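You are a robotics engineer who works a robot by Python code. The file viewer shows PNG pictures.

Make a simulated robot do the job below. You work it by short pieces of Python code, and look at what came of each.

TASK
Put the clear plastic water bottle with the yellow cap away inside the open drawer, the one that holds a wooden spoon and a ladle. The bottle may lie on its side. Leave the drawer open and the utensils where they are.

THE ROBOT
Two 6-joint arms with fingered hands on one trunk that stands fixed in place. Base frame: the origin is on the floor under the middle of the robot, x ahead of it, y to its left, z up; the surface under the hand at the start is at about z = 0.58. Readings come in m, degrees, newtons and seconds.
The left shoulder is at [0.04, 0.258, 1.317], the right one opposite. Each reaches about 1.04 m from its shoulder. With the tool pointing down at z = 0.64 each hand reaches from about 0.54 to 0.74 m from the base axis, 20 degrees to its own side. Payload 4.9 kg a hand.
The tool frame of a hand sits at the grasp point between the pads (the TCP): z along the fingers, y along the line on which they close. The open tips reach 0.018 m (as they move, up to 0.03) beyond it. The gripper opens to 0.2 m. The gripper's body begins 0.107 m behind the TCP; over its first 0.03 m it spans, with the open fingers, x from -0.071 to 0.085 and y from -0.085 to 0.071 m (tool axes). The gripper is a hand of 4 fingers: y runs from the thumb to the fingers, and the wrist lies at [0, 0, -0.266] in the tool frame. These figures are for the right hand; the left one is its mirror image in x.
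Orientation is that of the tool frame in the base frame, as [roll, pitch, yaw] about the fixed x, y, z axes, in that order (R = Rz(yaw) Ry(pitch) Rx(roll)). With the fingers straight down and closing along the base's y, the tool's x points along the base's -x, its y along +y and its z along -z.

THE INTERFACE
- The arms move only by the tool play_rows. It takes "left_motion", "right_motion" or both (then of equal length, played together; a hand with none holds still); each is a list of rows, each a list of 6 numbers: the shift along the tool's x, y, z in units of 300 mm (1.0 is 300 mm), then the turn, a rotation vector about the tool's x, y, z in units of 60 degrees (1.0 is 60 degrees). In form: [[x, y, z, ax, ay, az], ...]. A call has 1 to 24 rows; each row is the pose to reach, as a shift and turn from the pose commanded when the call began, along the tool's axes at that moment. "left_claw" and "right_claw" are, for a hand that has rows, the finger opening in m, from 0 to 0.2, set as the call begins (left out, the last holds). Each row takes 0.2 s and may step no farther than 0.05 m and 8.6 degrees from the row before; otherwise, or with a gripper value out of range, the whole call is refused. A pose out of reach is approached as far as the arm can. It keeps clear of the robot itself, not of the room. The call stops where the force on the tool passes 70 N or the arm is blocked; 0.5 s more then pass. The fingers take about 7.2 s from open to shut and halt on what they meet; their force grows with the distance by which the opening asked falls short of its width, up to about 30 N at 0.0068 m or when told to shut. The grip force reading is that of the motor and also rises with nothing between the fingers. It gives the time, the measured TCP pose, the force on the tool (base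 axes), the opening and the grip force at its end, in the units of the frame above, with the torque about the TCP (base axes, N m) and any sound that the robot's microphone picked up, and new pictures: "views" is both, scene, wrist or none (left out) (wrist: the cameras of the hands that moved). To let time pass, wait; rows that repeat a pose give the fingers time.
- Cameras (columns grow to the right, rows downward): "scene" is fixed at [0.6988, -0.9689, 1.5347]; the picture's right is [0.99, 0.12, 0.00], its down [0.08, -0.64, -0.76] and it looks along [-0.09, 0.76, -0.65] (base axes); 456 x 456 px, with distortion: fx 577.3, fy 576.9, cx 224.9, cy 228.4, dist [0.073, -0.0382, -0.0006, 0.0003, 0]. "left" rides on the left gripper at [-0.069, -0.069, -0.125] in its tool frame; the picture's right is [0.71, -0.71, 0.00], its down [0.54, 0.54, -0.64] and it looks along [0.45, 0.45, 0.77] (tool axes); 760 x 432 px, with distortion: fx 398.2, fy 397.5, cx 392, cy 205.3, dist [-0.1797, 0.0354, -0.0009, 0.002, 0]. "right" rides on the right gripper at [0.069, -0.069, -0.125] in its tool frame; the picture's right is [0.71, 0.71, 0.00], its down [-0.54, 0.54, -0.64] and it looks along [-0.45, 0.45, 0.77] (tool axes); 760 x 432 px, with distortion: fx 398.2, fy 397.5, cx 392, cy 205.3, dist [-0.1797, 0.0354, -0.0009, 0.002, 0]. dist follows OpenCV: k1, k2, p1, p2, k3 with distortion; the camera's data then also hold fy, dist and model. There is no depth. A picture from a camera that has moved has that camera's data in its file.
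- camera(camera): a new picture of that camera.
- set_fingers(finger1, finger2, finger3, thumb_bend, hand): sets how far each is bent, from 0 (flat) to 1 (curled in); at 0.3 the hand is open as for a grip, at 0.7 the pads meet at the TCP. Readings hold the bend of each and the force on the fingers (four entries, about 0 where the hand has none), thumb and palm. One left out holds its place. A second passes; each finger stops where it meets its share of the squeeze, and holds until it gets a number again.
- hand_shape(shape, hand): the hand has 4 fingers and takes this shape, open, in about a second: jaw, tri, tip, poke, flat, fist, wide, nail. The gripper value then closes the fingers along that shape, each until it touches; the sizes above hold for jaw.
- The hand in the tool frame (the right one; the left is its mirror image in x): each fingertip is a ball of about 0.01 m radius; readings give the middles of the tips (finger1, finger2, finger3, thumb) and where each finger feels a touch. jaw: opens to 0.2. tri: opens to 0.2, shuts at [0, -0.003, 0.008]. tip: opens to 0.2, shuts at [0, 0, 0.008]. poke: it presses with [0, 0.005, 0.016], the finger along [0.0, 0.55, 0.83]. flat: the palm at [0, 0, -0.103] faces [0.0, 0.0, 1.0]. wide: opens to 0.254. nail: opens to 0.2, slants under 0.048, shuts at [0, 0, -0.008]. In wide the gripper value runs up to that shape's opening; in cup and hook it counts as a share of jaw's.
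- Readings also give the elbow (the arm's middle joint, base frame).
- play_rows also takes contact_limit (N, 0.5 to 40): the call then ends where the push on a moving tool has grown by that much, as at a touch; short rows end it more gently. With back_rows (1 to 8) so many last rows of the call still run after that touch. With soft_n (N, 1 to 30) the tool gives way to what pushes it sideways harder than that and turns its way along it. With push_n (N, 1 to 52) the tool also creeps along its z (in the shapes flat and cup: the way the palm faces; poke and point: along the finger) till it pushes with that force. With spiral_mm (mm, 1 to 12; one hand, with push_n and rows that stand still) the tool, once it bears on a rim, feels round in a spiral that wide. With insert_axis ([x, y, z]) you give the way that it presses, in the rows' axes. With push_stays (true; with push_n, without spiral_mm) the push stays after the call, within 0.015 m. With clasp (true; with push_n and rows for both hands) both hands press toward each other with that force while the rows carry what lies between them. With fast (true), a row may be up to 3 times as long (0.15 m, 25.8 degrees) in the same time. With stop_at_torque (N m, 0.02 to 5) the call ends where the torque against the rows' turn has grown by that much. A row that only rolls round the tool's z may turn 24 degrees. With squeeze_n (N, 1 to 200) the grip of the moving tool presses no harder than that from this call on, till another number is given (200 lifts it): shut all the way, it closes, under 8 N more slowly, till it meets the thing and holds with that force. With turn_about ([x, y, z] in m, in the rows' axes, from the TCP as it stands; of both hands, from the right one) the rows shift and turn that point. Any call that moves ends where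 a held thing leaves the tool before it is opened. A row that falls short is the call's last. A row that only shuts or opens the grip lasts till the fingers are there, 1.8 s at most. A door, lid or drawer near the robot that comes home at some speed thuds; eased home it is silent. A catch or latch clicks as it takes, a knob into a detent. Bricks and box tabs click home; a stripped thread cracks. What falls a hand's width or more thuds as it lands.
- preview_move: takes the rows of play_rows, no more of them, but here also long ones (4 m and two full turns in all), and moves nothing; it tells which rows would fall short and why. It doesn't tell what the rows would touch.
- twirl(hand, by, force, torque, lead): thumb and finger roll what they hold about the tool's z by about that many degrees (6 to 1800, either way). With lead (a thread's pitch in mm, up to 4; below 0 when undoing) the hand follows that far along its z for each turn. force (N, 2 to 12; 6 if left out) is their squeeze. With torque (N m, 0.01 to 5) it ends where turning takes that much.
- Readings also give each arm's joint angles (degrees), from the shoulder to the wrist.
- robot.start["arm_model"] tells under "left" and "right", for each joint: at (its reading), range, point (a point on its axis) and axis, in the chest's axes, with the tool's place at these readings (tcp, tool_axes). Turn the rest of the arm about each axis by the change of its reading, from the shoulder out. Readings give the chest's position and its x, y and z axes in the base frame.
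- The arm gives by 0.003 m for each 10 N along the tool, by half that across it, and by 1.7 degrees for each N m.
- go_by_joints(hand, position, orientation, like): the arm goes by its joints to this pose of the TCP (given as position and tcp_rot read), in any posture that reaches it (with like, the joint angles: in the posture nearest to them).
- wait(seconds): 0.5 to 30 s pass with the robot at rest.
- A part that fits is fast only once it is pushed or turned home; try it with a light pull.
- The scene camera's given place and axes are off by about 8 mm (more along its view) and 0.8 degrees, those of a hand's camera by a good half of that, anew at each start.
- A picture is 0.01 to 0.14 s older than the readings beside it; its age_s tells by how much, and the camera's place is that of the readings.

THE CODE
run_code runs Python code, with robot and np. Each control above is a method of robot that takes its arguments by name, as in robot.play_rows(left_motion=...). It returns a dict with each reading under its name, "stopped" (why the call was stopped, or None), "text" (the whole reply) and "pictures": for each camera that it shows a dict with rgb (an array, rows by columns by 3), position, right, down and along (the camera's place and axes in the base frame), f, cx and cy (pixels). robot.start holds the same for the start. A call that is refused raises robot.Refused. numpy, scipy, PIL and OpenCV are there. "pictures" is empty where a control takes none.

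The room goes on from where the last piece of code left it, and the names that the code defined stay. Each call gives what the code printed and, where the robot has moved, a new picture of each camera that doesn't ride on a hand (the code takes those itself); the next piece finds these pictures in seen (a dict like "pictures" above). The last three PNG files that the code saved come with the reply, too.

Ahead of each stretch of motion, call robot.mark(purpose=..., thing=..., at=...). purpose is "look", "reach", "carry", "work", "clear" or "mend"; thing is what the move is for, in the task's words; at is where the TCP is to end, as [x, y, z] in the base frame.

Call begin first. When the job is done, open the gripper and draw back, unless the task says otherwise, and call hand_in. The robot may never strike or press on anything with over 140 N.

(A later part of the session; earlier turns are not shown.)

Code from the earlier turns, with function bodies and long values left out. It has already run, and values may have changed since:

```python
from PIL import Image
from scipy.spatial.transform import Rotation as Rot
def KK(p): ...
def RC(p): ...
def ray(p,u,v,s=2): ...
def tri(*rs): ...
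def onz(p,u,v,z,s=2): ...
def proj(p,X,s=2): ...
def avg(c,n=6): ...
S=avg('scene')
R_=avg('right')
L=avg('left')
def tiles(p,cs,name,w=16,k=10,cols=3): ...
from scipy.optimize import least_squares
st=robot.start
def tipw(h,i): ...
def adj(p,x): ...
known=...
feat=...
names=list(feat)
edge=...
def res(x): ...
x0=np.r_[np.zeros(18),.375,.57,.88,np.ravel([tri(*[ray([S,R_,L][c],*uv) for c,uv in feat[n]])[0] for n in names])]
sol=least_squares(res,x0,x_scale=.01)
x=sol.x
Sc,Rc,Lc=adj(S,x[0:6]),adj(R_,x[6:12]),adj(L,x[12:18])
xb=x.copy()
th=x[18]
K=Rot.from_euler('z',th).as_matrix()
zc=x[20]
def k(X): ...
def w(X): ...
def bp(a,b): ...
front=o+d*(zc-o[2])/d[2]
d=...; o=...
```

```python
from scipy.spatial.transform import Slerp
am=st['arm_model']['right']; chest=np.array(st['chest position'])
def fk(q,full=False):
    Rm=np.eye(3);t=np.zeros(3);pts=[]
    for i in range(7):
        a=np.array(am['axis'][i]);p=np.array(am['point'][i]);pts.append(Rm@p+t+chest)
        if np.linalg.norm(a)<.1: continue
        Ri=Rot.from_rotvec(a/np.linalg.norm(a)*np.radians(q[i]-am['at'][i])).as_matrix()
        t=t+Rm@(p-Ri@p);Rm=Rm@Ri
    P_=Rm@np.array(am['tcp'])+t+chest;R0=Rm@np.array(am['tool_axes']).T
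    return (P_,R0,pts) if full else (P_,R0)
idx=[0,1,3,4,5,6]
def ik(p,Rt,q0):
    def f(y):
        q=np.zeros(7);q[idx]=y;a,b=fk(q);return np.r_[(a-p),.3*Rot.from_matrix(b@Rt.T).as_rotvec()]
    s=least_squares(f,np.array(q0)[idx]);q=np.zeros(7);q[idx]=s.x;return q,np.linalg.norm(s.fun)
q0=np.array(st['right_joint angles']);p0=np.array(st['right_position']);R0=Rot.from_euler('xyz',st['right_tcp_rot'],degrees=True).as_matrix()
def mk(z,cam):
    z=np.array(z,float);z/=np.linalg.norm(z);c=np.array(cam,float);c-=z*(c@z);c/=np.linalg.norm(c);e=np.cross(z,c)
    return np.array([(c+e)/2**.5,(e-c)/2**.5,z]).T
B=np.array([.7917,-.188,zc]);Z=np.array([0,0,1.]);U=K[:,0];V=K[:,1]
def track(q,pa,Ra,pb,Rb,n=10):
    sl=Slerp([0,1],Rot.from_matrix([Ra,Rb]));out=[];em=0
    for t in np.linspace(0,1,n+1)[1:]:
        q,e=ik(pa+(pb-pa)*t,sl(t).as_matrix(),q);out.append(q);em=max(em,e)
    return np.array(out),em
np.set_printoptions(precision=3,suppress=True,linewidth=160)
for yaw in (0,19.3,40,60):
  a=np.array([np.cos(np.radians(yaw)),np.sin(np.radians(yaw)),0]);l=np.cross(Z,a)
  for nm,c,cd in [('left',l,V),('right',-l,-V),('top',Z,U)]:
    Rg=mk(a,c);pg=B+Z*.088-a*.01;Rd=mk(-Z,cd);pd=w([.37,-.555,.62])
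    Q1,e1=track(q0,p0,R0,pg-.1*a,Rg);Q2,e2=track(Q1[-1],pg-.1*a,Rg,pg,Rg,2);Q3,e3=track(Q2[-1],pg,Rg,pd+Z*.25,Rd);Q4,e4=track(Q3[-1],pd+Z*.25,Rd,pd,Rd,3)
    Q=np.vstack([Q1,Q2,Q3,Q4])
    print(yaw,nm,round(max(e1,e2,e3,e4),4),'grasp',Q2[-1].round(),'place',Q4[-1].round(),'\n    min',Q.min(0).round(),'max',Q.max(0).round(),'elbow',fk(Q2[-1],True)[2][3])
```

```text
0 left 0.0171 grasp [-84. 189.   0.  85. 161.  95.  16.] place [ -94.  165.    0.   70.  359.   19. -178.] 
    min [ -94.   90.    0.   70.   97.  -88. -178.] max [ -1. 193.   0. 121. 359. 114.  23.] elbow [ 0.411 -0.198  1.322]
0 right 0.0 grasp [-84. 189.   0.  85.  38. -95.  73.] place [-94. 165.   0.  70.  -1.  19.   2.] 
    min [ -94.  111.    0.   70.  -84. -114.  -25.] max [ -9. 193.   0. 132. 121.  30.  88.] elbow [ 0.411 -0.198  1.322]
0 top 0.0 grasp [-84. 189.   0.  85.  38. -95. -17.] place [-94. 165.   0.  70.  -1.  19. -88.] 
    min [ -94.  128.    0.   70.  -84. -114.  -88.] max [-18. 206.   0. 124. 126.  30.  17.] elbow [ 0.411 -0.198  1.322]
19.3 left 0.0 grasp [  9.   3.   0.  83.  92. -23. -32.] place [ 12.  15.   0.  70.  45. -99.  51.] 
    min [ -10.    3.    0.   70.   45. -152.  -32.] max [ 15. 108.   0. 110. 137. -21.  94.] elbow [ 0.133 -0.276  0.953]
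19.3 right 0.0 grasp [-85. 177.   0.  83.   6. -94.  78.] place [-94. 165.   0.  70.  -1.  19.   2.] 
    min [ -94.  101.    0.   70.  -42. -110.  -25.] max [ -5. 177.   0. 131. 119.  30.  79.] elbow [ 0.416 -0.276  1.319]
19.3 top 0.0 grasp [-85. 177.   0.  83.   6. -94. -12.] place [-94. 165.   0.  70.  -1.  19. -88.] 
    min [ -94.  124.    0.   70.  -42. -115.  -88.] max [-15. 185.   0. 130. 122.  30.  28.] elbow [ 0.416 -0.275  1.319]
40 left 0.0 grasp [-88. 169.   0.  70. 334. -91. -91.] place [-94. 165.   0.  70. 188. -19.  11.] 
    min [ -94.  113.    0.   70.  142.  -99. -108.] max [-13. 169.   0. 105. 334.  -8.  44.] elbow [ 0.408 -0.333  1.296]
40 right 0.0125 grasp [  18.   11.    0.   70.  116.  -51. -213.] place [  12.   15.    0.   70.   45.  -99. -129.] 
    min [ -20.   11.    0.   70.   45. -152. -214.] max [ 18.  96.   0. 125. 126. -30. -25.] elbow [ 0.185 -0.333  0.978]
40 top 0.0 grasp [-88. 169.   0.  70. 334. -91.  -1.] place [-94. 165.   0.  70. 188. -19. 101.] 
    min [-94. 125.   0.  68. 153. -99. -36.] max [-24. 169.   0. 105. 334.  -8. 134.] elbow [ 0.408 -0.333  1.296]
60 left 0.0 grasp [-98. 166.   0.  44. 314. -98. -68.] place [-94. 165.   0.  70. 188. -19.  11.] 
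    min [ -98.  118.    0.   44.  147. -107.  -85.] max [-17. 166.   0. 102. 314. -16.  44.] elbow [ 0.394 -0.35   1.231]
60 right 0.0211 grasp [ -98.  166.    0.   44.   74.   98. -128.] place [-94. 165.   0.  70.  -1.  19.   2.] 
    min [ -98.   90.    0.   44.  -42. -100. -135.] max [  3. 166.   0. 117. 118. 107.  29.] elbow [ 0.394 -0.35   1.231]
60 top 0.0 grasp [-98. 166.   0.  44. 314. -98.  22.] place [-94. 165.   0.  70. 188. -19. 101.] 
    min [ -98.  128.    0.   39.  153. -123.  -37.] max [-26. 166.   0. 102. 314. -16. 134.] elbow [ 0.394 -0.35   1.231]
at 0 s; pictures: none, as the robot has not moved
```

```python
def handpts(p,R,rad=.11):
    t=[[rad,0,.018],[0,rad,.018],[-rad,0,.018],[0,-rad,.018],[.085,-.085,-.12],[.07,0,-.12],[-.07,0,-.12],[0,.07,-.12],[0,-.07,-.12]]
    return np.array(t)@R.T+p
for yaw,dist,dz in [(19.3,.13,.03),(30,.13,.03),(38,.13,.03)]:
  a=np.array([np.cos(np.radians(yaw)),np.sin(np.radians(yaw)),0]);l=np.cross(Z,a)
  for nm,c,cd,j7 in [('left',l,V,-32)]:
    Rg=mk(a,c);pg=B+Z*.088-a*.01;pp=pg-dist*a+Z*dz
    qg,e=ik(pg,Rg,[9,3,0,83,92,-23,j7]);Q,e2=track(qg,pg,Rg,pp,Rg,5);qp=Q[-1]
    print(yaw,nm,e,e2,qg.round(),qp.round(),'elbow',fk(qp,True)[2][3])
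    for t in np.linspace(0,1,11):
        p,R,pts=fk(q0+(qp-q0)*t,True);H=k(handpts(p,R));dl=(pp-p0)/np.linalg.norm(pp-p0)
        print('  ',round(t,1),k(p),'z',k(R[:,2]),'minz',H[:,2].min().round(3),'maxu',H[:,0].max().round(3),'dB',np.linalg.norm((H-k(B))[:,:2],axis=1).min().round(3),'off',np.linalg.norm(np.cross(p-p0,dl)).round(3))
```

```text
19.3 left 2.5681465953852464e-09 6.324510854206742e-10 [  9.   3.   0.  83.  92. -23. -32.] [-10.  13.   0. 107.  85. -20. -16.] elbow [ 0.01  -0.341  0.952]
   0.0 [ 0.271 -0.671  1.094] z [-0.    -0.002 -1.   ] minz 1.075 maxu 0.354 dB 0.373 off 0.003
   0.1 [ 0.299 -0.65   1.047] z [ 0.147  0.111 -0.983] minz 1.01 maxu 0.379 dB 0.334 off 0.033
   0.2 [ 0.329 -0.625  1.009] z [ 0.294  0.209 -0.933] minz 0.953 maxu 0.415 dB 0.294 off 0.056
   0.3 [ 0.362 -0.596  0.979] z [ 0.438  0.286 -0.852] minz 0.906 maxu 0.449 dB 0.257 off 0.07
   0.4 [ 0.394 -0.567  0.958] z [ 0.573  0.337 -0.747] minz 0.871 maxu 0.48 dB 0.223 off 0.075
   0.5 [ 0.426 -0.538  0.945] z [ 0.695  0.358 -0.623] minz 0.849 maxu 0.508 dB 0.194 off 0.073
   0.6 [ 0.457 -0.512  0.939] z [ 0.801  0.347 -0.488] minz 0.838 maxu 0.531 dB 0.17 off 0.065
   0.7 [ 0.485 -0.488  0.94 ] z [ 0.886  0.303 -0.35 ] minz 0.838 maxu 0.548 dB 0.154 off 0.052
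   0.8 [ 0.509 -0.468  0.946] z [ 0.949  0.228 -0.217] minz 0.848 maxu 0.559 dB 0.144 off 0.036
   0.9 [ 0.529 -0.452  0.955] z [ 0.987  0.125 -0.098] minz 0.866 maxu 0.564 dB 0.142 off 0.018
   1.0 [ 0.545 -0.439  0.967] z [ 1.    -0.001  0.   ] minz 0.89 maxu 0.563 dB 0.145 off 0.0
30 left 1.4029970958904062e-07 1.8918826992586757e-09 [ 13.   8.   0.  78. 106. -37. -34.] [ -5.  23.   0. 100. 113. -31. -29.] elbow [ 0.041 -0.405  0.972]
   0.0 [ 0.271 -0.671  1.094] z [-0.    -0.002 -1.   ] minz 1.075 maxu 0.354 dB 0.373 off 0.003
   0.1 [ 0.298 -0.649  1.057] z [ 0.141  0.129 -0.982] minz 1.019 maxu 0.378 dB 0.335 off 0.023
   0.2 [ 0.327 -0.625  1.028] z [ 0.281  0.245 -0.928] minz 0.97 maxu 0.41 dB 0.298 off 0.037
   0.3 [ 0.357 -0.601  1.005] z [ 0.417  0.337 -0.844] minz 0.931 maxu 0.442 dB 0.264 off 0.045
   0.4 [ 0.388 -0.577  0.989] z [ 0.545  0.404 -0.735] minz 0.902 maxu 0.472 dB 0.233 off 0.047
   0.5 [ 0.419 -0.554  0.978] z [ 0.66   0.44  -0.609] minz 0.882 maxu 0.498 dB 0.207 off 0.044
   0.6 [ 0.448 -0.533  0.971] z [ 0.76   0.445 -0.474] minz 0.87 maxu 0.521 dB 0.186 off 0.038
   0.7 [ 0.476 -0.514  0.968] z [ 0.843  0.419 -0.338] minz 0.867 maxu 0.541 dB 0.17 off 0.03
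   0.8 [ 0.502 -0.496  0.967] z [ 0.908  0.364 -0.209] minz 0.869 maxu 0.557 dB 0.158 off 0.02
   0.9 [ 0.526 -0.48   0.967] z [ 0.954  0.284 -0.094] minz 0.877 maxu 0.57 dB 0.15 off 0.01
   1.0 [ 0.547 -0.465  0.967] z [0.983 0.185 0.   ] minz 0.89 maxu 0.579 dB 0.145 off 0.0
38 left 1.3174245062476446e-10 4.838092695516168e-10 [ 17.  11.   0.  72. 114. -48. -34.] [ -0.  27.   0.  92. 126. -43. -31.] elbow [ 0.073 -0.429  0.984]
   0.0 [ 0.271 -0.671  1.094] z [-0.    -0.002 -1.   ] minz 1.075 maxu 0.354 dB 0.373 off 0.003
   0.1 [ 0.296 -0.654  1.064] z [ 0.135  0.131 -0.982] minz 1.026 maxu 0.376 dB 0.338 off 0.018
   0.2 [ 0.323 -0.635  1.04 ] z [ 0.27   0.249 -0.93 ] minz 0.983 maxu 0.406 dB 0.305 off 0.029
   0.3 [ 0.352 -0.616  1.021] z [ 0.401  0.346 -0.848] minz 0.948 maxu 0.437 dB 0.275 off 0.034
   0.4 [ 0.381 -0.597  1.006] z [ 0.522  0.419 -0.743] minz 0.92 maxu 0.465 dB 0.248 off 0.036
   0.5 [ 0.411 -0.578  0.995] z [ 0.631  0.466 -0.62 ] minz 0.9 maxu 0.492 dB 0.224 off 0.034
   0.6 [ 0.44  -0.56   0.986] z [ 0.726  0.485 -0.488] minz 0.886 maxu 0.516 dB 0.204 off 0.03
   0.7 [ 0.469 -0.542  0.98 ] z [ 0.805  0.478 -0.353] minz 0.879 maxu 0.537 dB 0.187 off 0.024
   0.8 [ 0.498 -0.524  0.975] z [ 0.867  0.445 -0.223] minz 0.878 maxu 0.558 dB 0.172 off 0.017
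   0.9 [ 0.525 -0.505  0.971] z [ 0.915  0.391 -0.103] minz 0.882 maxu 0.576 dB 0.159 off 0.009
   1.0 [ 0.552 -0.484  0.967] z [0.947 0.32  0.   ] minz 0.89 maxu 0.594 dB 0.145 off 0.0
at 0 s; pictures: none, as the robot has not moved
```

```python
yaw=30;a=np.array([np.cos(np.radians(yaw)),np.sin(np.radians(yaw)),0]);l=np.cross(Z,a)
Rg=mk(a,l);pg=B+Z*.088-a*.01;pp=pg-.13*a+Z*.03
def show(r):
    print('stopped',r['stopped']); print('\n'.join(s for s in r['text'].split('\n') if not s.startswith(('left','chest'))))
def snap(name='r.png'):
    p=avg('right',3); Image.fromarray(p['rgb']).resize((1520,864),Image.BICUBIC).save(name); return p
robot.mark(purpose='reach',thing='clear plastic water bottle with the yellow cap',at=pg.tolist())
r=robot.go_by_joints(hand='right',position=pp.tolist(),orientation=Rot.from_matrix(Rg).as_euler('xyz',degrees=True).tolist(),like=[-5,23,0,100,113,-31,-29])
show(r); R1=snap()
```

```text
stopped None
time: 5.3
right_position: [0.6705, -0.2586, 0.9671]
right_tcp_rot: [90.2, -45.1, 119.9]
right_contact_force: [0.1, -0.6, -0.6]
right_ft_torque: [0.03, 0.0, 0.0]
right_grip_width: 0.1998
right_finger_force: 0.1
right_shape: jaw
right_bend: [0.3, 0.3, 0.3, 0.3]
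right_finger forces: [0.0, 0.0, 0.0, 0.0, 0.0, 0.1]
right_fingertips: [[0.1092, 0.0001, 0.0079], [0.0001, 0.1092, 0.0074], [-0.1089, 0.0017, 0.0084], [0.0, -0.1099, 0.0079]]
right_joint angles: [-5.2, 23.2, 0.0, 99.7, 113.1, -30.7, -28.4]
right_elbow: [0.0376, -0.4061, 0.9714]
at 5 s; pictures: scene, r.png
```

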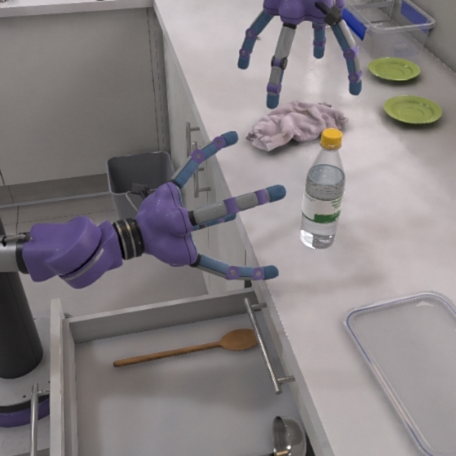

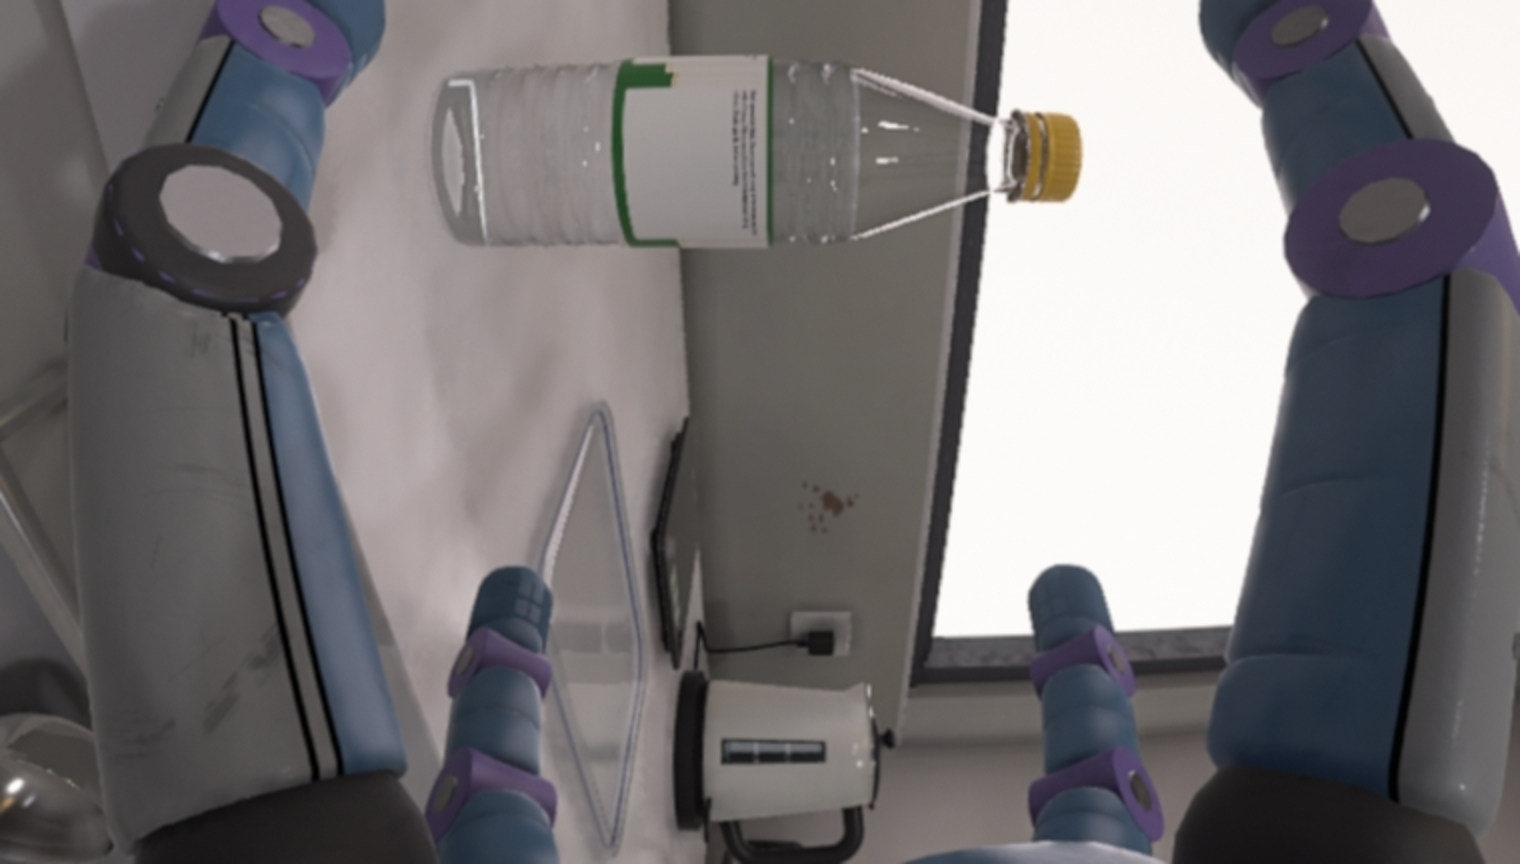

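```python
def fixR(p):
    T=RC(p)@RC(R_).T
    return adj(p,np.r_[T@xb[6:9],T@xb[9:12]])
R1c=fixR(R1)
for cam in (R1,R1c):
    print('cap top',tri(ray(Sc,*bp(498,186)),ray(cam,1066,158)))
    o,d1=ray(cam,720,56);o,d2=ray(cam,720,248);d1=d1[:2]/np.linalg.norm(d1[:2]);d2=d2[:2]/np.linalg.norm(d2[:2]);m=d1+d2;m/=np.linalg.norm(m)
    s=(.7915-o[0])/m[0];c=o[:2]+s*m;print(c,'r',s*np.sin(np.arccos(d1@d2)/2))
    for nm,uv in [('bottom',(447,82)),('base',(480,68)),('rib',(560,65)),('lab0',(625,60)),('lab1',(768,57)),('rib',(810,60)),('sh',(855,67)),('neck',(1000,120)),('cap',(1070,114))]:
        o,d=ray(cam,*uv);t=((c-o[:2])@d[:2])/(d[:2]@d[:2]);X=o+t*d;print(nm,X[2].round(3),np.linalg.norm(X[:2]-c).round(4))
```

```text
cap top (array([ 0.792, -0.195,  1.069]), [0.0019, 0.0019])
[ 0.791 -0.196] r 0.032425008496149765
bottom 0.852 0.028
base 0.865 0.0319
rib 0.893 0.0313
lab0 0.916 0.032
lab1 0.963 0.0319
rib 0.977 0.0309
sh 0.992 0.0287
neck 1.043 0.0121
cap 1.067 0.0151
cap top (array([ 0.791, -0.194,  1.07 ]), [0.0006, 0.0006])
[ 0.791 -0.194] r 0.03206448126214686
bottom 0.856 0.0279
base 0.869 0.0317
rib 0.897 0.0311
lab0 0.919 0.0317
lab1 0.966 0.0315
rib 0.98 0.0305
sh 0.995 0.0282
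neck 1.045 0.0117
cap 1.069 0.0146
at 5 s; pictures: none, as the robot has not moved
```

```python
cmd=[pp.copy(),Rg.copy()]
def rows_for(poses):
    p,R=cmd
    return [np.r_[R.T@(P_-p)/.3,np.degrees(Rot.from_matrix(R.T@R2).as_rotvec())/60].tolist() for P_,R2 in poses]
def play(poses,**kw):
    r=robot.play_rows(right_motion=rows_for(poses),**kw)
    if r['stopped']: cmd[:]=[np.array(r['right_position']),Rot.from_euler('xyz',r['right_tcp_rot'],degrees=True).as_matrix()]
    else: cmd[:]=[poses[-1][0].copy(),poses[-1][1].copy()]
    show(r);return r
B=np.array([.7913,-.194,zc]);pg=np.r_[B[:2],.935]-a*.012
ss=lambda t:t*t*(3-2*t)
poses=[(pp+(pg-pp)*np.array([ss(t),ss(t),t]),Rg) for t in np.linspace(0,1,14)[1:]]
print(robot.preview_move(right_motion=rows_for(poses))['text'])
robot.mark(purpose='reach',thing='clear plastic water bottle with the yellow cap',at=pg.tolist())
r=play(poses,right_claw=.14);R2=snap()
```

```text
every row is in reach
right fingertips at the last pose, as now bent (base frame): [[0.749, -0.129, 1.012], [0.826, -0.263, 1.012], [0.826, -0.263, 0.858], [0.749, -0.129, 0.857]]
stopped None
time: 8.4
right_position: [0.7802, -0.2024, 0.9351]
right_tcp_rot: [90.1, -45.1, 120.0]
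right_contact_force: [-1.0, 0.3, -0.8]
right_ft_torque: [0.01, -0.04, 0.01]
right_grip_width: 0.1386
right_finger_force: 0.0
right_shape: jaw
right_bend: [0.42, 0.42, 0.42, 0.43]
right_finger forces: [0.1, 0.1, 0.0, 0.0, 0.1, 0.1]
right_fingertips: [[0.0785, 0.0004, 0.0082], [0.001, 0.0794, 0.0087], [-0.0793, -0.0003, 0.0078], [0.0008, -0.0787, 0.0078]]
right_joint angles: [12.7, 8.9, 0.0, 77.7, 107.1, -37.1, -34.2]
right_elbow: [0.1525, -0.3191, 0.9612]
right joints allow a turn about the tool's z of: [200.0, -140.0]
at 8 s; pictures: scene, r.png
```

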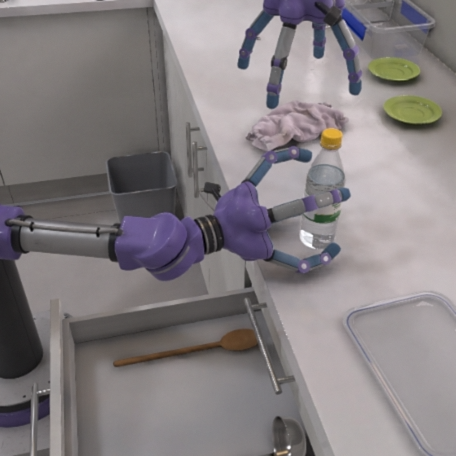

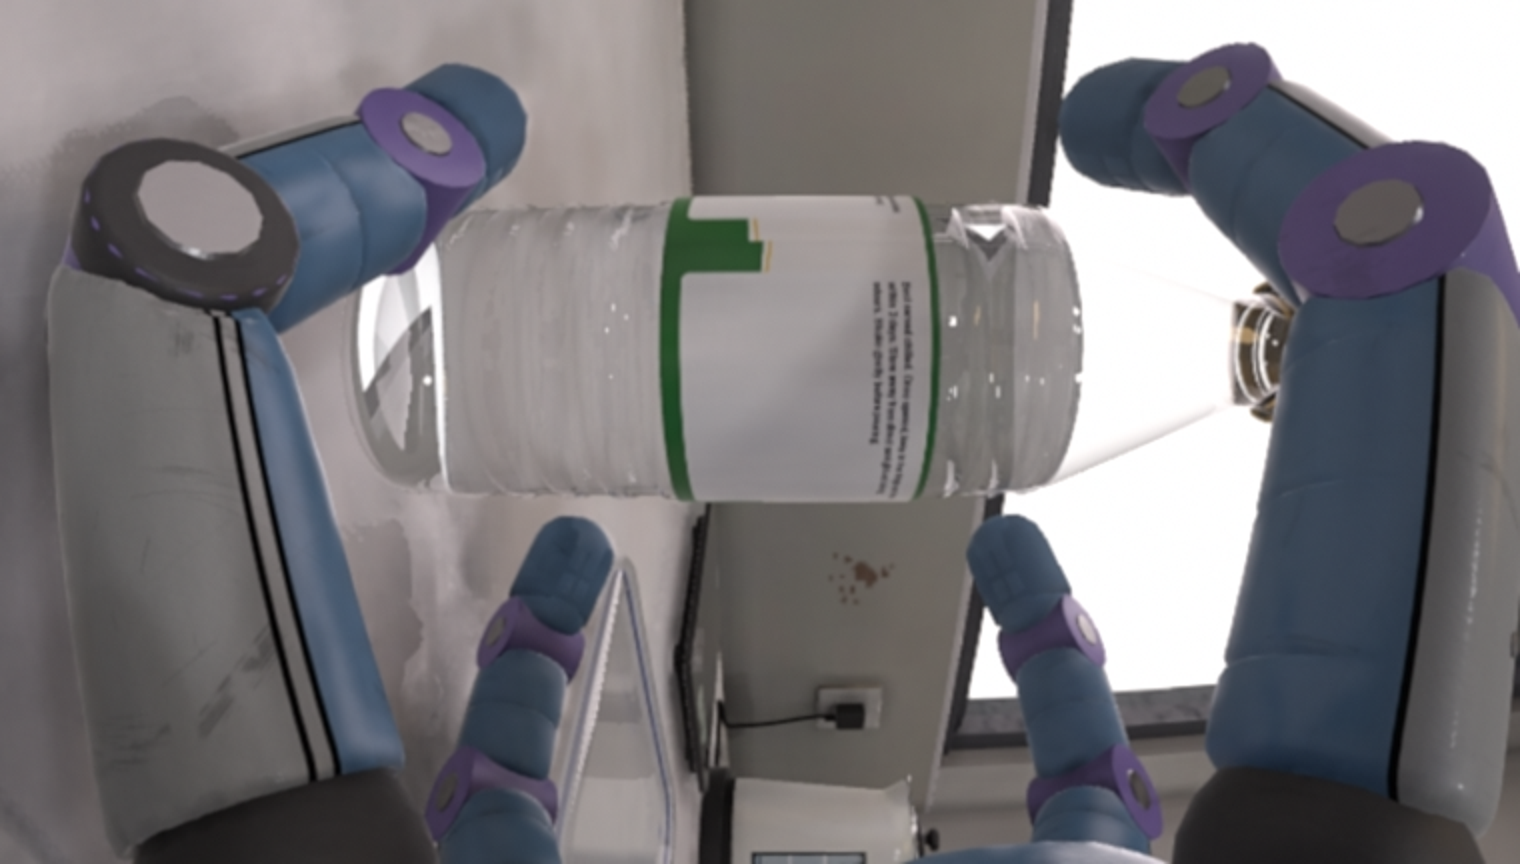

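```python
def axis_from(cam,a1,a2,rad=.032):
    o,d1=ray(cam,*a1);o,d2=ray(cam,*a2);m=d1+d2;m/=np.linalg.norm(m);return o+m*rad/np.sin(np.arccos(d1@d2)/2)
print(axis_from(fixR(R2),(790,195),(790,503)))
pg2=np.r_[B[:2],.935]+a*.001+l*.001
robot.mark(purpose='reach',thing='clear plastic water bottle with the yellow cap',at=pg2.tolist())
poses=[((pg+pg2)/2,Rg)]+[(pg2,Rg)]*9
r=play(poses,right_claw=0.0,squeeze_n=22);R3=snap()
```

```text
[ 0.793 -0.193  0.939]
stopped None
time: 10.8
right_position: [0.7911, -0.1929, 0.936]
right_tcp_rot: [90.2, -45.0, 119.9]
right_contact_force: [0.7, 1.2, 0.3]
right_mean force: [0.02, 0.33, 0.17]
right_ft_torque: [0.06, -0.07, -0.01]
right_grip_width: 0.0892
right_finger_force: 21.7
right_shape: jaw
right_bend: [0.53, 0.55, 0.55, 0.51]
right_finger forces: [10.7, 10.3, 10.2, 0.1, 10.0, 0.0]
right_fingertips: [[0.052, -0.0024, 0.0074], [-0.003, 0.0476, 0.0061], [-0.0479, 0.0022, 0.0066], [0.0002, -0.0544, 0.0075]]
right_touch: [[0.0466, 0.0016, 0.0066], [0.0023, 0.0434, 0.0062], [-0.0433, -0.003, 0.0067], [-0.0043, -0.0496, 0.0073]]
right_joint angles: [14.3, 7.8, 0.0, 75.9, 106.5, -37.1, -34.7]
right_elbow: [0.1656, -0.3071, 0.9677]
right joints allow a turn about the tool's z of: [200.0, -130.0]
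at 11 s; pictures: scene, r.png
```

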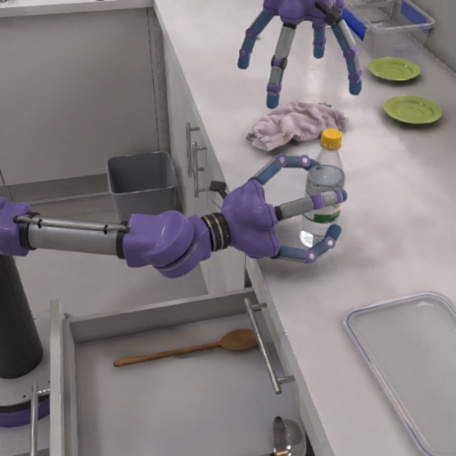

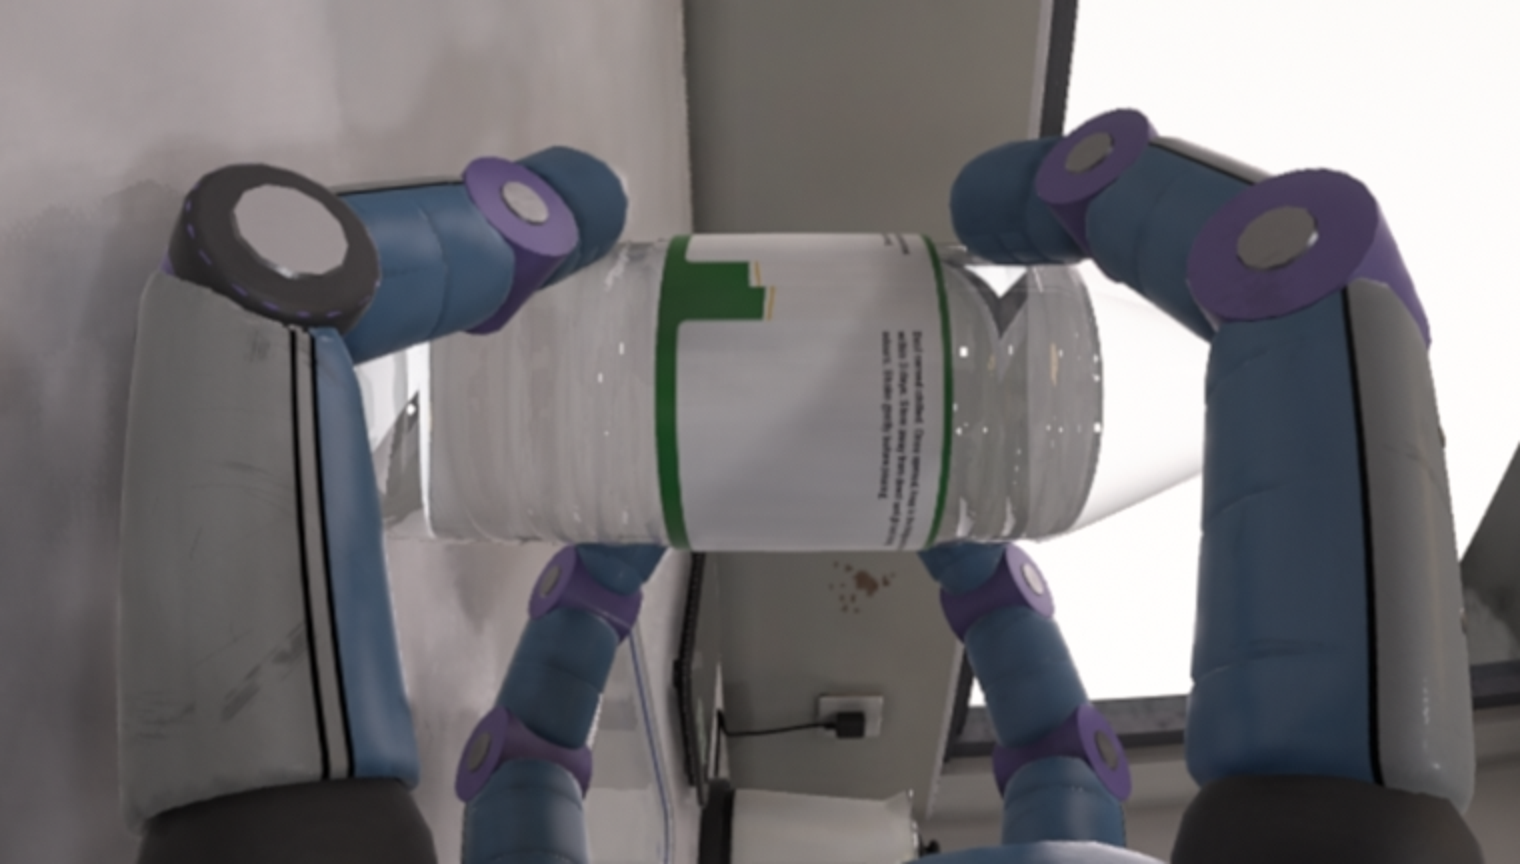

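```python
from scipy.interpolate import PchipInterpolator
g=k(pg2);y0=yaw-np.degrees(th)
def ori(pitch,yr):
    A=Rot.from_euler('z',np.degrees(th)+yr,degrees=True)*Rot.from_euler('y',pitch,degrees=True)
    return mk(A.apply([1,0,0]),A.apply([0,1,0]))
T=[0,4,10,16,21,24]
W=np.array([[*g,0,y0],[g[0]-.008,g[1]-.002,.975,0,y0],[.535,-.485,.965,18,8],[.415,-.53,.855,52,3],[.365,-.553,.725,82,0],[.36,-.555,.675,90,0]])
f=PchipInterpolator(T,W);poses=[];q=np.array(r['right_joint angles'])
upT=Rg.T@Z
for t in range(1,25):
    s=f(t);p=w(s[:3]);R=ori(s[3],s[4]);poses.append((p,R));q,e=ik(p,R,q)
    print(t,q.round(),round(e,4),'cap',k(p+R@upT*.134),'bot',k(p-R@upT*.085),'elbow',fk(q,True)[2][3])
print(robot.preview_move(right_motion=rows_for(poses))['text'])
```

```text
1 [ 14.   8.   0.  78. 103. -37. -31.] 0.0 cap [ 0.683 -0.444  1.083] bot [ 0.683 -0.444  0.865] elbow [ 0.163 -0.31   0.966]
2 [ 14.   8.   0.  80. 101. -37. -28.] 0.0 cap [ 0.681 -0.445  1.096] bot [ 0.681 -0.445  0.877] elbow [ 0.161 -0.313  0.965]
3 [ 13.   9.   0.  82.  99. -37. -25.] 0.0 cap [ 0.678 -0.445  1.105] bot [ 0.678 -0.445  0.886] elbow [ 0.159 -0.315  0.965]
4 [ 13.   9.   0.  83.  98. -37. -24.] 0.0 cap [ 0.675 -0.446  1.109] bot [ 0.675 -0.446  0.89 ] elbow [ 0.156 -0.317  0.964]
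5 [ 12.  10.   0.  85.  97. -37. -21.] 0.0 cap [ 0.667 -0.448  1.109] bot [ 0.664 -0.449  0.89 ] elbow [ 0.147 -0.324  0.963]
6 [  9.  12.   0.  89.  92. -37. -14.] 0.0 cap [ 0.652 -0.453  1.108] bot [ 0.641 -0.455  0.889] elbow [ 0.13  -0.338  0.961]
7 [  5.  16.   0.  95.  86. -37.  -5.] 0.0 cap [ 0.633 -0.459  1.106] bot [ 0.61  -0.462  0.888] elbow [ 0.108 -0.359  0.962]
8 [  2.  20.   0. 100.  80. -38.   5.] 0.0 cap [ 0.612 -0.465  1.102] bot [ 0.575 -0.471  0.887] elbow [ 0.085 -0.386  0.967]
9 [ -2.  25.   0. 105.  76. -39.  15.] 0.0 cap [ 0.592 -0.473  1.098] bot [ 0.54  -0.48   0.885] elbow [ 0.064 -0.417  0.977]
10 [ -4.  30.   0. 109.  72. -40.  24.] 0.0 cap [ 0.576 -0.479  1.092] bot [ 0.509 -0.489  0.884] elbow [ 0.049 -0.446  0.992]
11 [ -7.  35.   0. 112.  69. -42.  32.] 0.0 cap [ 0.564 -0.486  1.082] bot [ 0.481 -0.497  0.879] elbow [ 0.037 -0.472  1.009]
12 [ -9.  39.   0. 114.  66. -45.  39.] 0.0 cap [ 0.553 -0.493  1.062] bot [ 0.451 -0.505  0.868] elbow [ 0.029 -0.495  1.026]
13 [-11.  43.   0. 115.  65. -49.  46.] 0.0 cap [ 0.542 -0.501  1.036] bot [ 0.422 -0.513  0.853] elbow [ 0.023 -0.511  1.04 ]
14 [-11.  44.   0. 115.  65. -55.  50.] 0.0 cap [ 0.534 -0.509  1.004] bot [ 0.394 -0.521  0.836] elbow [ 0.021 -0.518  1.047]
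15 [-11.  44.   0. 114.  66. -62.  54.] 0.0 cap [ 0.526 -0.517  0.971] bot [ 0.369 -0.528  0.819] elbow [ 0.022 -0.517  1.046]
16 [-10.  42.   0. 113.  66. -70.  56.] 0.0 cap [ 0.52  -0.524  0.937] bot [ 0.348 -0.534  0.803] elbow [ 0.026 -0.508  1.038]
17 [ -8.  39.   0. 111.  66. -79.  58.] 0.0 cap [ 0.516 -0.531  0.901] bot [ 0.33  -0.539  0.786] elbow [ 0.035 -0.493  1.024]
18 [ -5.  35.   0. 107.  66. -89.  60.] 0.0 cap [ 0.511 -0.539  0.86 ] bot [ 0.312 -0.544  0.767] elbow [ 0.047 -0.471  1.008]
19 [ -2.  30.   0. 103.  65. -97.  61.] 0.0 cap [ 0.505 -0.545  0.817] bot [ 0.298 -0.548  0.748] elbow [ 0.063 -0.447  0.993]
20 [   1.   27.    0.   98.   63. -103.   61.] 0.0 cap [ 0.501 -0.55   0.777] bot [ 0.287 -0.551  0.729] elbow [ 0.079 -0.426  0.983]
21 [   3.   24.    0.   93.   60. -107.   61.] 0.0 cap [ 0.498 -0.553  0.744] bot [ 0.281 -0.553  0.713] elbow [ 0.094 -0.408  0.977]
22 [   5.   21.    0.   89.   58. -109.   60.] 0.0 cap [ 0.496 -0.554  0.717] bot [ 0.278 -0.554  0.699] elbow [ 0.106 -0.394  0.973]
23 [   7.   20.    0.   85.   56. -110.   59.] 0.0 cap [ 0.495 -0.555  0.694] bot [ 0.276 -0.555  0.687] elbow [ 0.118 -0.383  0.971]
24 [   9.   18.    0.   81.   53. -110.   58.] 0.0 cap [ 0.494 -0.555  0.675] bot [ 0.275 -0.555  0.675] elbow [ 0.127 -0.375  0.971]
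every row is in reach
right fingertips at the last pose, as now bent (base frame): [[0.543, -0.356, 0.668], [0.565, -0.428, 0.669], [0.505, -0.449, 0.668], [0.475, -0.381, 0.668]]
at 11 s; pictures: scene
```

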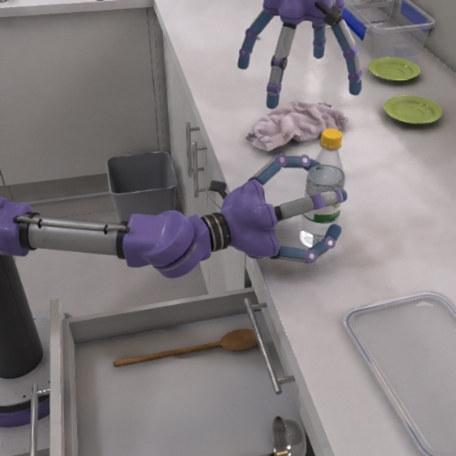

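```python
robot.mark(purpose='carry',thing='clear plastic water bottle with the yellow cap',at=w([.36,-.555,.61]).tolist())
allp=poses
r=play(allp[:4])
ff=np.array(r['right_finger forces'])[[0,1,2,4]]
if not r['stopped'] and ff.min()>5 and abs(r['right_grip_width']-.089)<.008:
    r=play(allp[4:])
R4=snap()
```

```text
stopped None
time: 12.1
right_position: [0.7852, -0.1973, 0.9742]
right_tcp_rot: [89.8, -44.9, 120.1]
right_contact_force: [0.0, 0.5, -4.7]
right_ft_torque: [-0.01, -0.01, 0.0]
right_grip_width: 0.087
right_finger_force: 22.0
right_shape: jaw
right_bend: [0.54, 0.56, 0.56, 0.52]
right_finger forces: [16.6, 15.7, 17.2, 0.0, 16.4, 0.1]
right_fingertips: [[0.0501, -0.0039, 0.0067], [-0.0029, 0.0448, 0.0065], [-0.0457, 0.0018, 0.0065], [0.0, -0.0528, 0.0072]]
right_touch: [[0.0454, 0.0007, 0.0072], [0.002, 0.0403, 0.0062], [-0.0417, -0.0015, 0.0061], [-0.005, -0.0489, 0.0069]]
right_joint angles: [13.3, 9.1, 0.0, 82.5, 98.9, -36.8, -24.6]
right_elbow: [0.1561, -0.3155, 0.9673]
right joints allow a turn about the tool's z of: [190.0, -150.0]
stopped None
time: 16.6
right_position: [0.5227, -0.4049, 0.6737]
right_tcp_rot: [179.9, 0.1, 64.5]
right_contact_force: [-0.6, -0.9, -3.1]
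right_ft_torque: [0.02, 0.0, -0.01]
right_grip_width: 0.0864
right_finger_force: 22.1
right_shape: jaw
right_bend: [0.54, 0.56, 0.56, 0.52]
right_finger forces: [22.2, 21.7, 22.3, 0.0, 21.9, 0.0]
right_fingertips: [[0.0505, -0.0016, 0.0067], [-0.0031, 0.0468, 0.007], [-0.0475, 0.0007, 0.0069], [0.0, -0.0528, 0.0072]]
right_touch: [[0.0448, 0.003, 0.0076], [0.0025, 0.0426, 0.0056], [-0.0424, -0.003, 0.0058], [-0.0049, -0.0477, 0.0071]]
right_joint angles: [8.8, 18.1, 0.0, 80.6, 53.1, -109.2, 57.7]
right_elbow: [0.1284, -0.3764, 0.9719]
right joints allow a turn about the tool's z of: [110.0, -230.0]
at 17 s; pictures: scene, r.png
```

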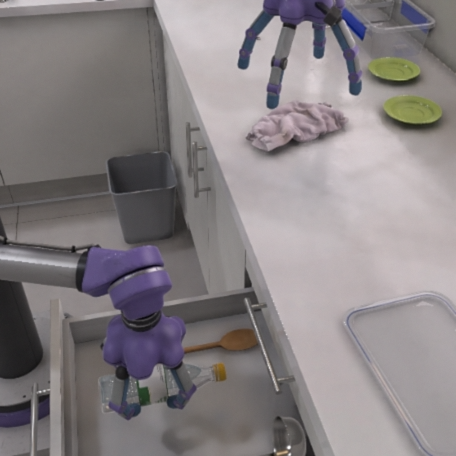

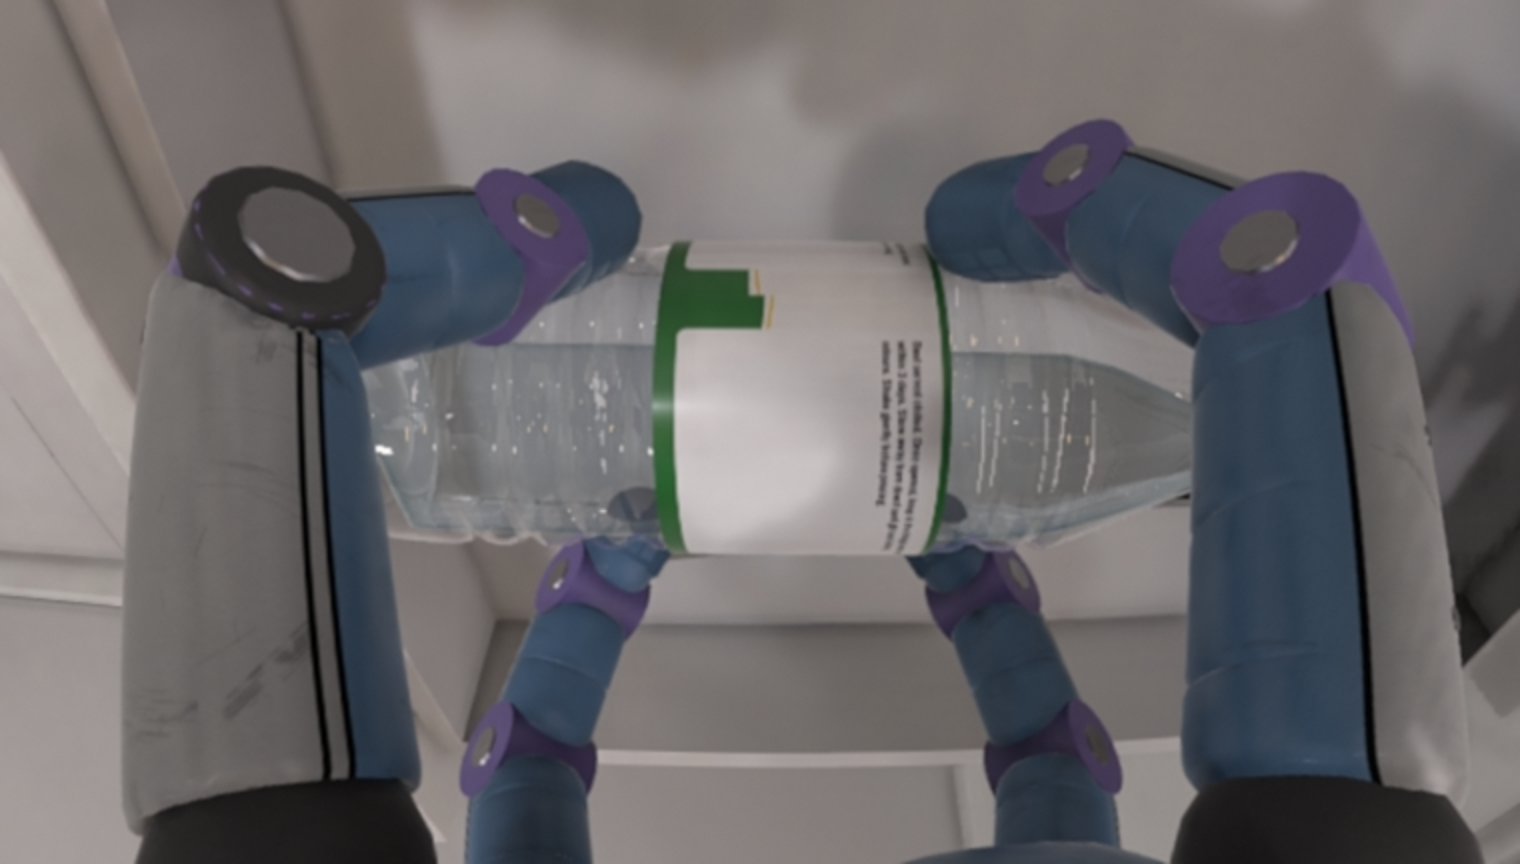

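```python
Rd=cmd[1].copy()
r=play([(w([.36,-.555,z]),Rd) for z in (.660,.645,.633,.627)])
if not r['stopped']:
    r=play([(w([.36,-.555,z]),Rd) for z in np.arange(.624,.596,-.0025)],contact_limit=4)
R5=snap()
```

```text
stopped None
time: 17.7
right_position: [0.5235, -0.4045, 0.6256]
right_tcp_rot: [179.9, 0.1, 64.5]
right_contact_force: [0.3, 0.0, -4.9]
right_ft_torque: [-0.03, 0.02, -0.01]
right_grip_width: 0.0863
right_finger_force: 22.3
right_shape: jaw
right_bend: [0.54, 0.56, 0.56, 0.52]
right_finger forces: [22.8, 22.5, 22.7, 0.0, 22.5, 0.1]
right_fingertips: [[0.0505, -0.0016, 0.0067], [-0.002, 0.0468, 0.0065], [-0.0464, 0.0013, 0.0064], [0.0, -0.0528, 0.0072]]
right_touch: [[0.0457, 0.0026, 0.0065], [0.0019, 0.0413, 0.0064], [-0.0416, -0.0033, 0.0058], [-0.0057, -0.0472, 0.0073]]
right_joint angles: [9.7, 16.2, 0.0, 73.0, 47.0, -100.3, 51.7]
right_elbow: [0.1354, -0.3632, 0.97]
right joints allow a turn about the tool's z of: [120.0, -220.0]
stopped stopped in row 8 (right hand): the force on the tool changed by as much as was asked; the commanded pose now lies on the row's line, as far along as the tool got
time: 19.8
right_position: [0.5234, -0.4043, 0.6132]
right_tcp_rot: [-179.9, 0.2, 64.4]
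right_contact_force: [0.3, 0.4, -1.9]
right_ft_torque: [-0.07, 0.19, -0.07]
right_grip_width: 0.087
right_finger_force: 22.3
right_shape: jaw
right_bend: [0.54, 0.56, 0.56, 0.51]
right_finger forces: [22.8, 22.5, 22.9, 0.0, 23.2, 0.0]
right_fingertips: [[0.0505, -0.0016, 0.0067], [-0.002, 0.0468, 0.0065], [-0.0466, 0.0008, 0.0059], [-0.0005, -0.054, 0.006]]
right_touch: [[0.0455, 0.0024, 0.0076], [0.0022, 0.0423, 0.0058], [-0.0421, -0.003, 0.0059], [-0.005, -0.0479, 0.0075]]
right_joint angles: [10.4, 15.7, 0.0, 70.3, 45.4, -97.9, 50.2]
right_elbow: [0.1308, -0.3607, 0.9703]
right joints allow a turn about the tool's z of: [120.0, -220.0]
stopped in row 8 (right hand): the force on the tool changed by as much as was asked; the commanded pose now lies on the row's line, as far along as the tool got
at 20 s; pictures: scene, r.png
```

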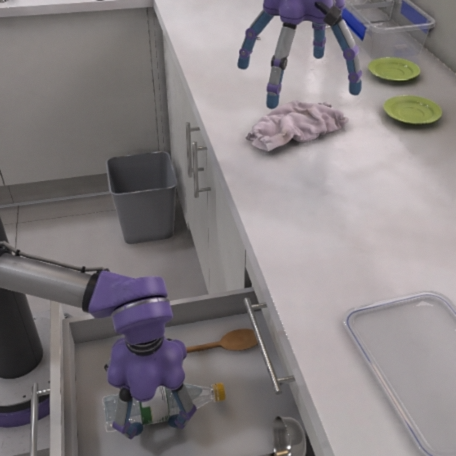

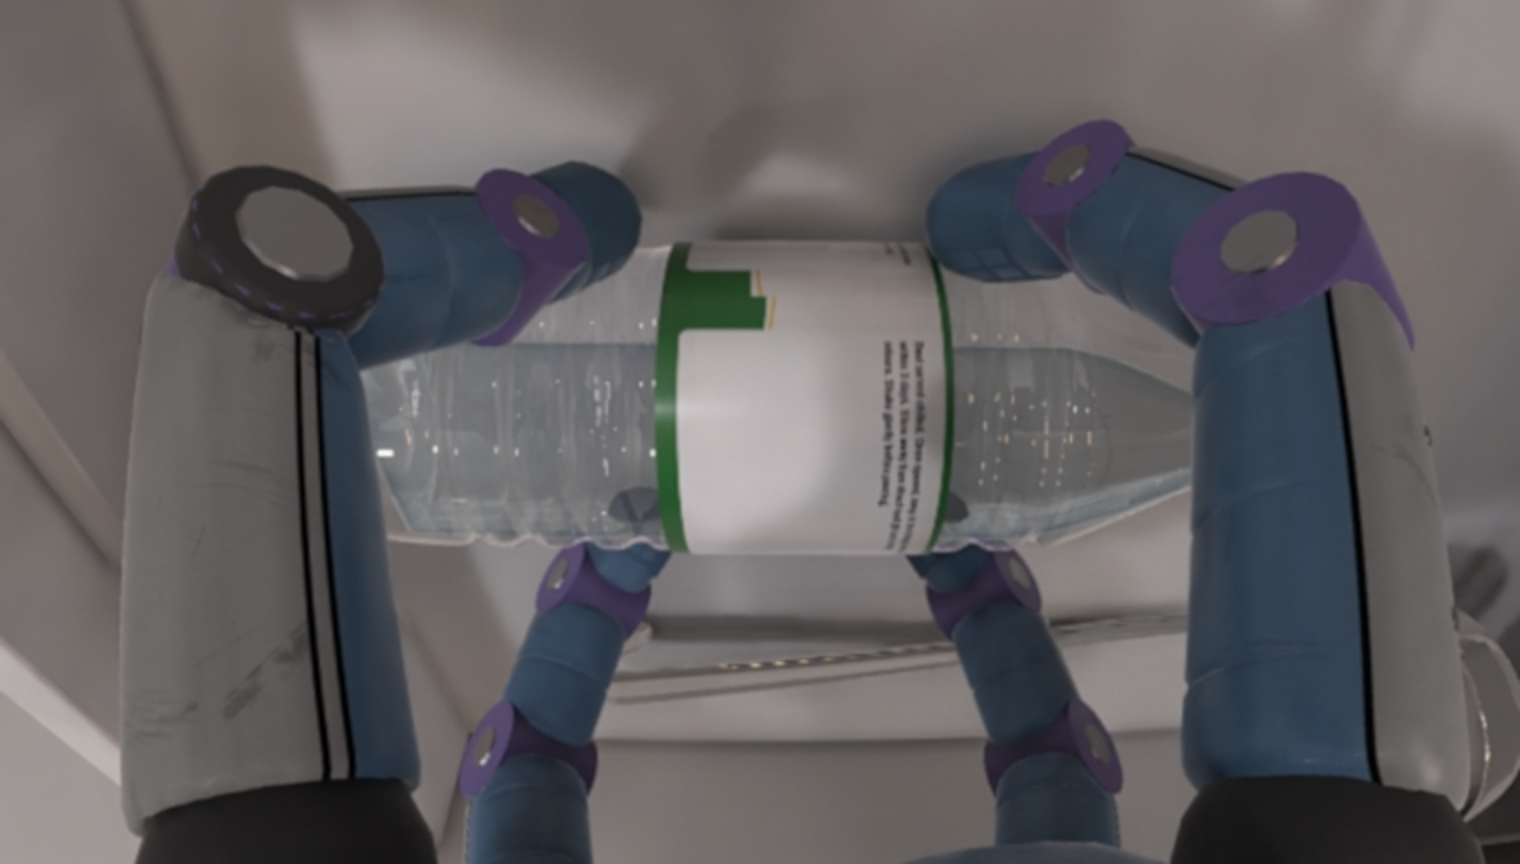

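```python
pe=w([.36,-.555,.83])
robot.mark(purpose='clear',thing='clear plastic water bottle with the yellow cap',at=pe.tolist())
r=play([(cmd[0].copy(),cmd[1].copy())]*7,right_claw=.135,views='wrist')
Image.fromarray(r['pictures']['right']['rgb']).save('ra.png')
R6=snap()
```

```text
stopped None
time: 22.2
right_position: [0.5215, -0.4048, 0.6122]
right_tcp_rot: [-179.9, 0.0, 64.4]
right_contact_force: [-0.2, 0.4, -0.3]
right_mean force: [-0.01, 0.08, -0.16]
right_ft_torque: [0.01, 0.03, 0.03]
right_grip_width: 0.1346
right_finger_force: 0.0
right_shape: jaw
right_bend: [0.43, 0.43, 0.43, 0.43]
right_finger forces: [0.0, 0.0, 0.1, 0.0, 0.1, 0.1]
right_fingertips: [[0.0773, 0.0006, 0.0076], [0.0001, 0.0782, 0.0083], [-0.0768, 0.0005, 0.0081], [-0.0002, -0.0784, 0.0077]]
right_joint angles: [10.2, 15.8, 0.0, 70.4, 45.5, -97.6, 50.0]
right_elbow: [0.1355, -0.361, 0.9695]
right joints allow a turn about the tool's z of: [120.0, -220.0]
at 22 s; pictures: scene, ra.png, r.png
```

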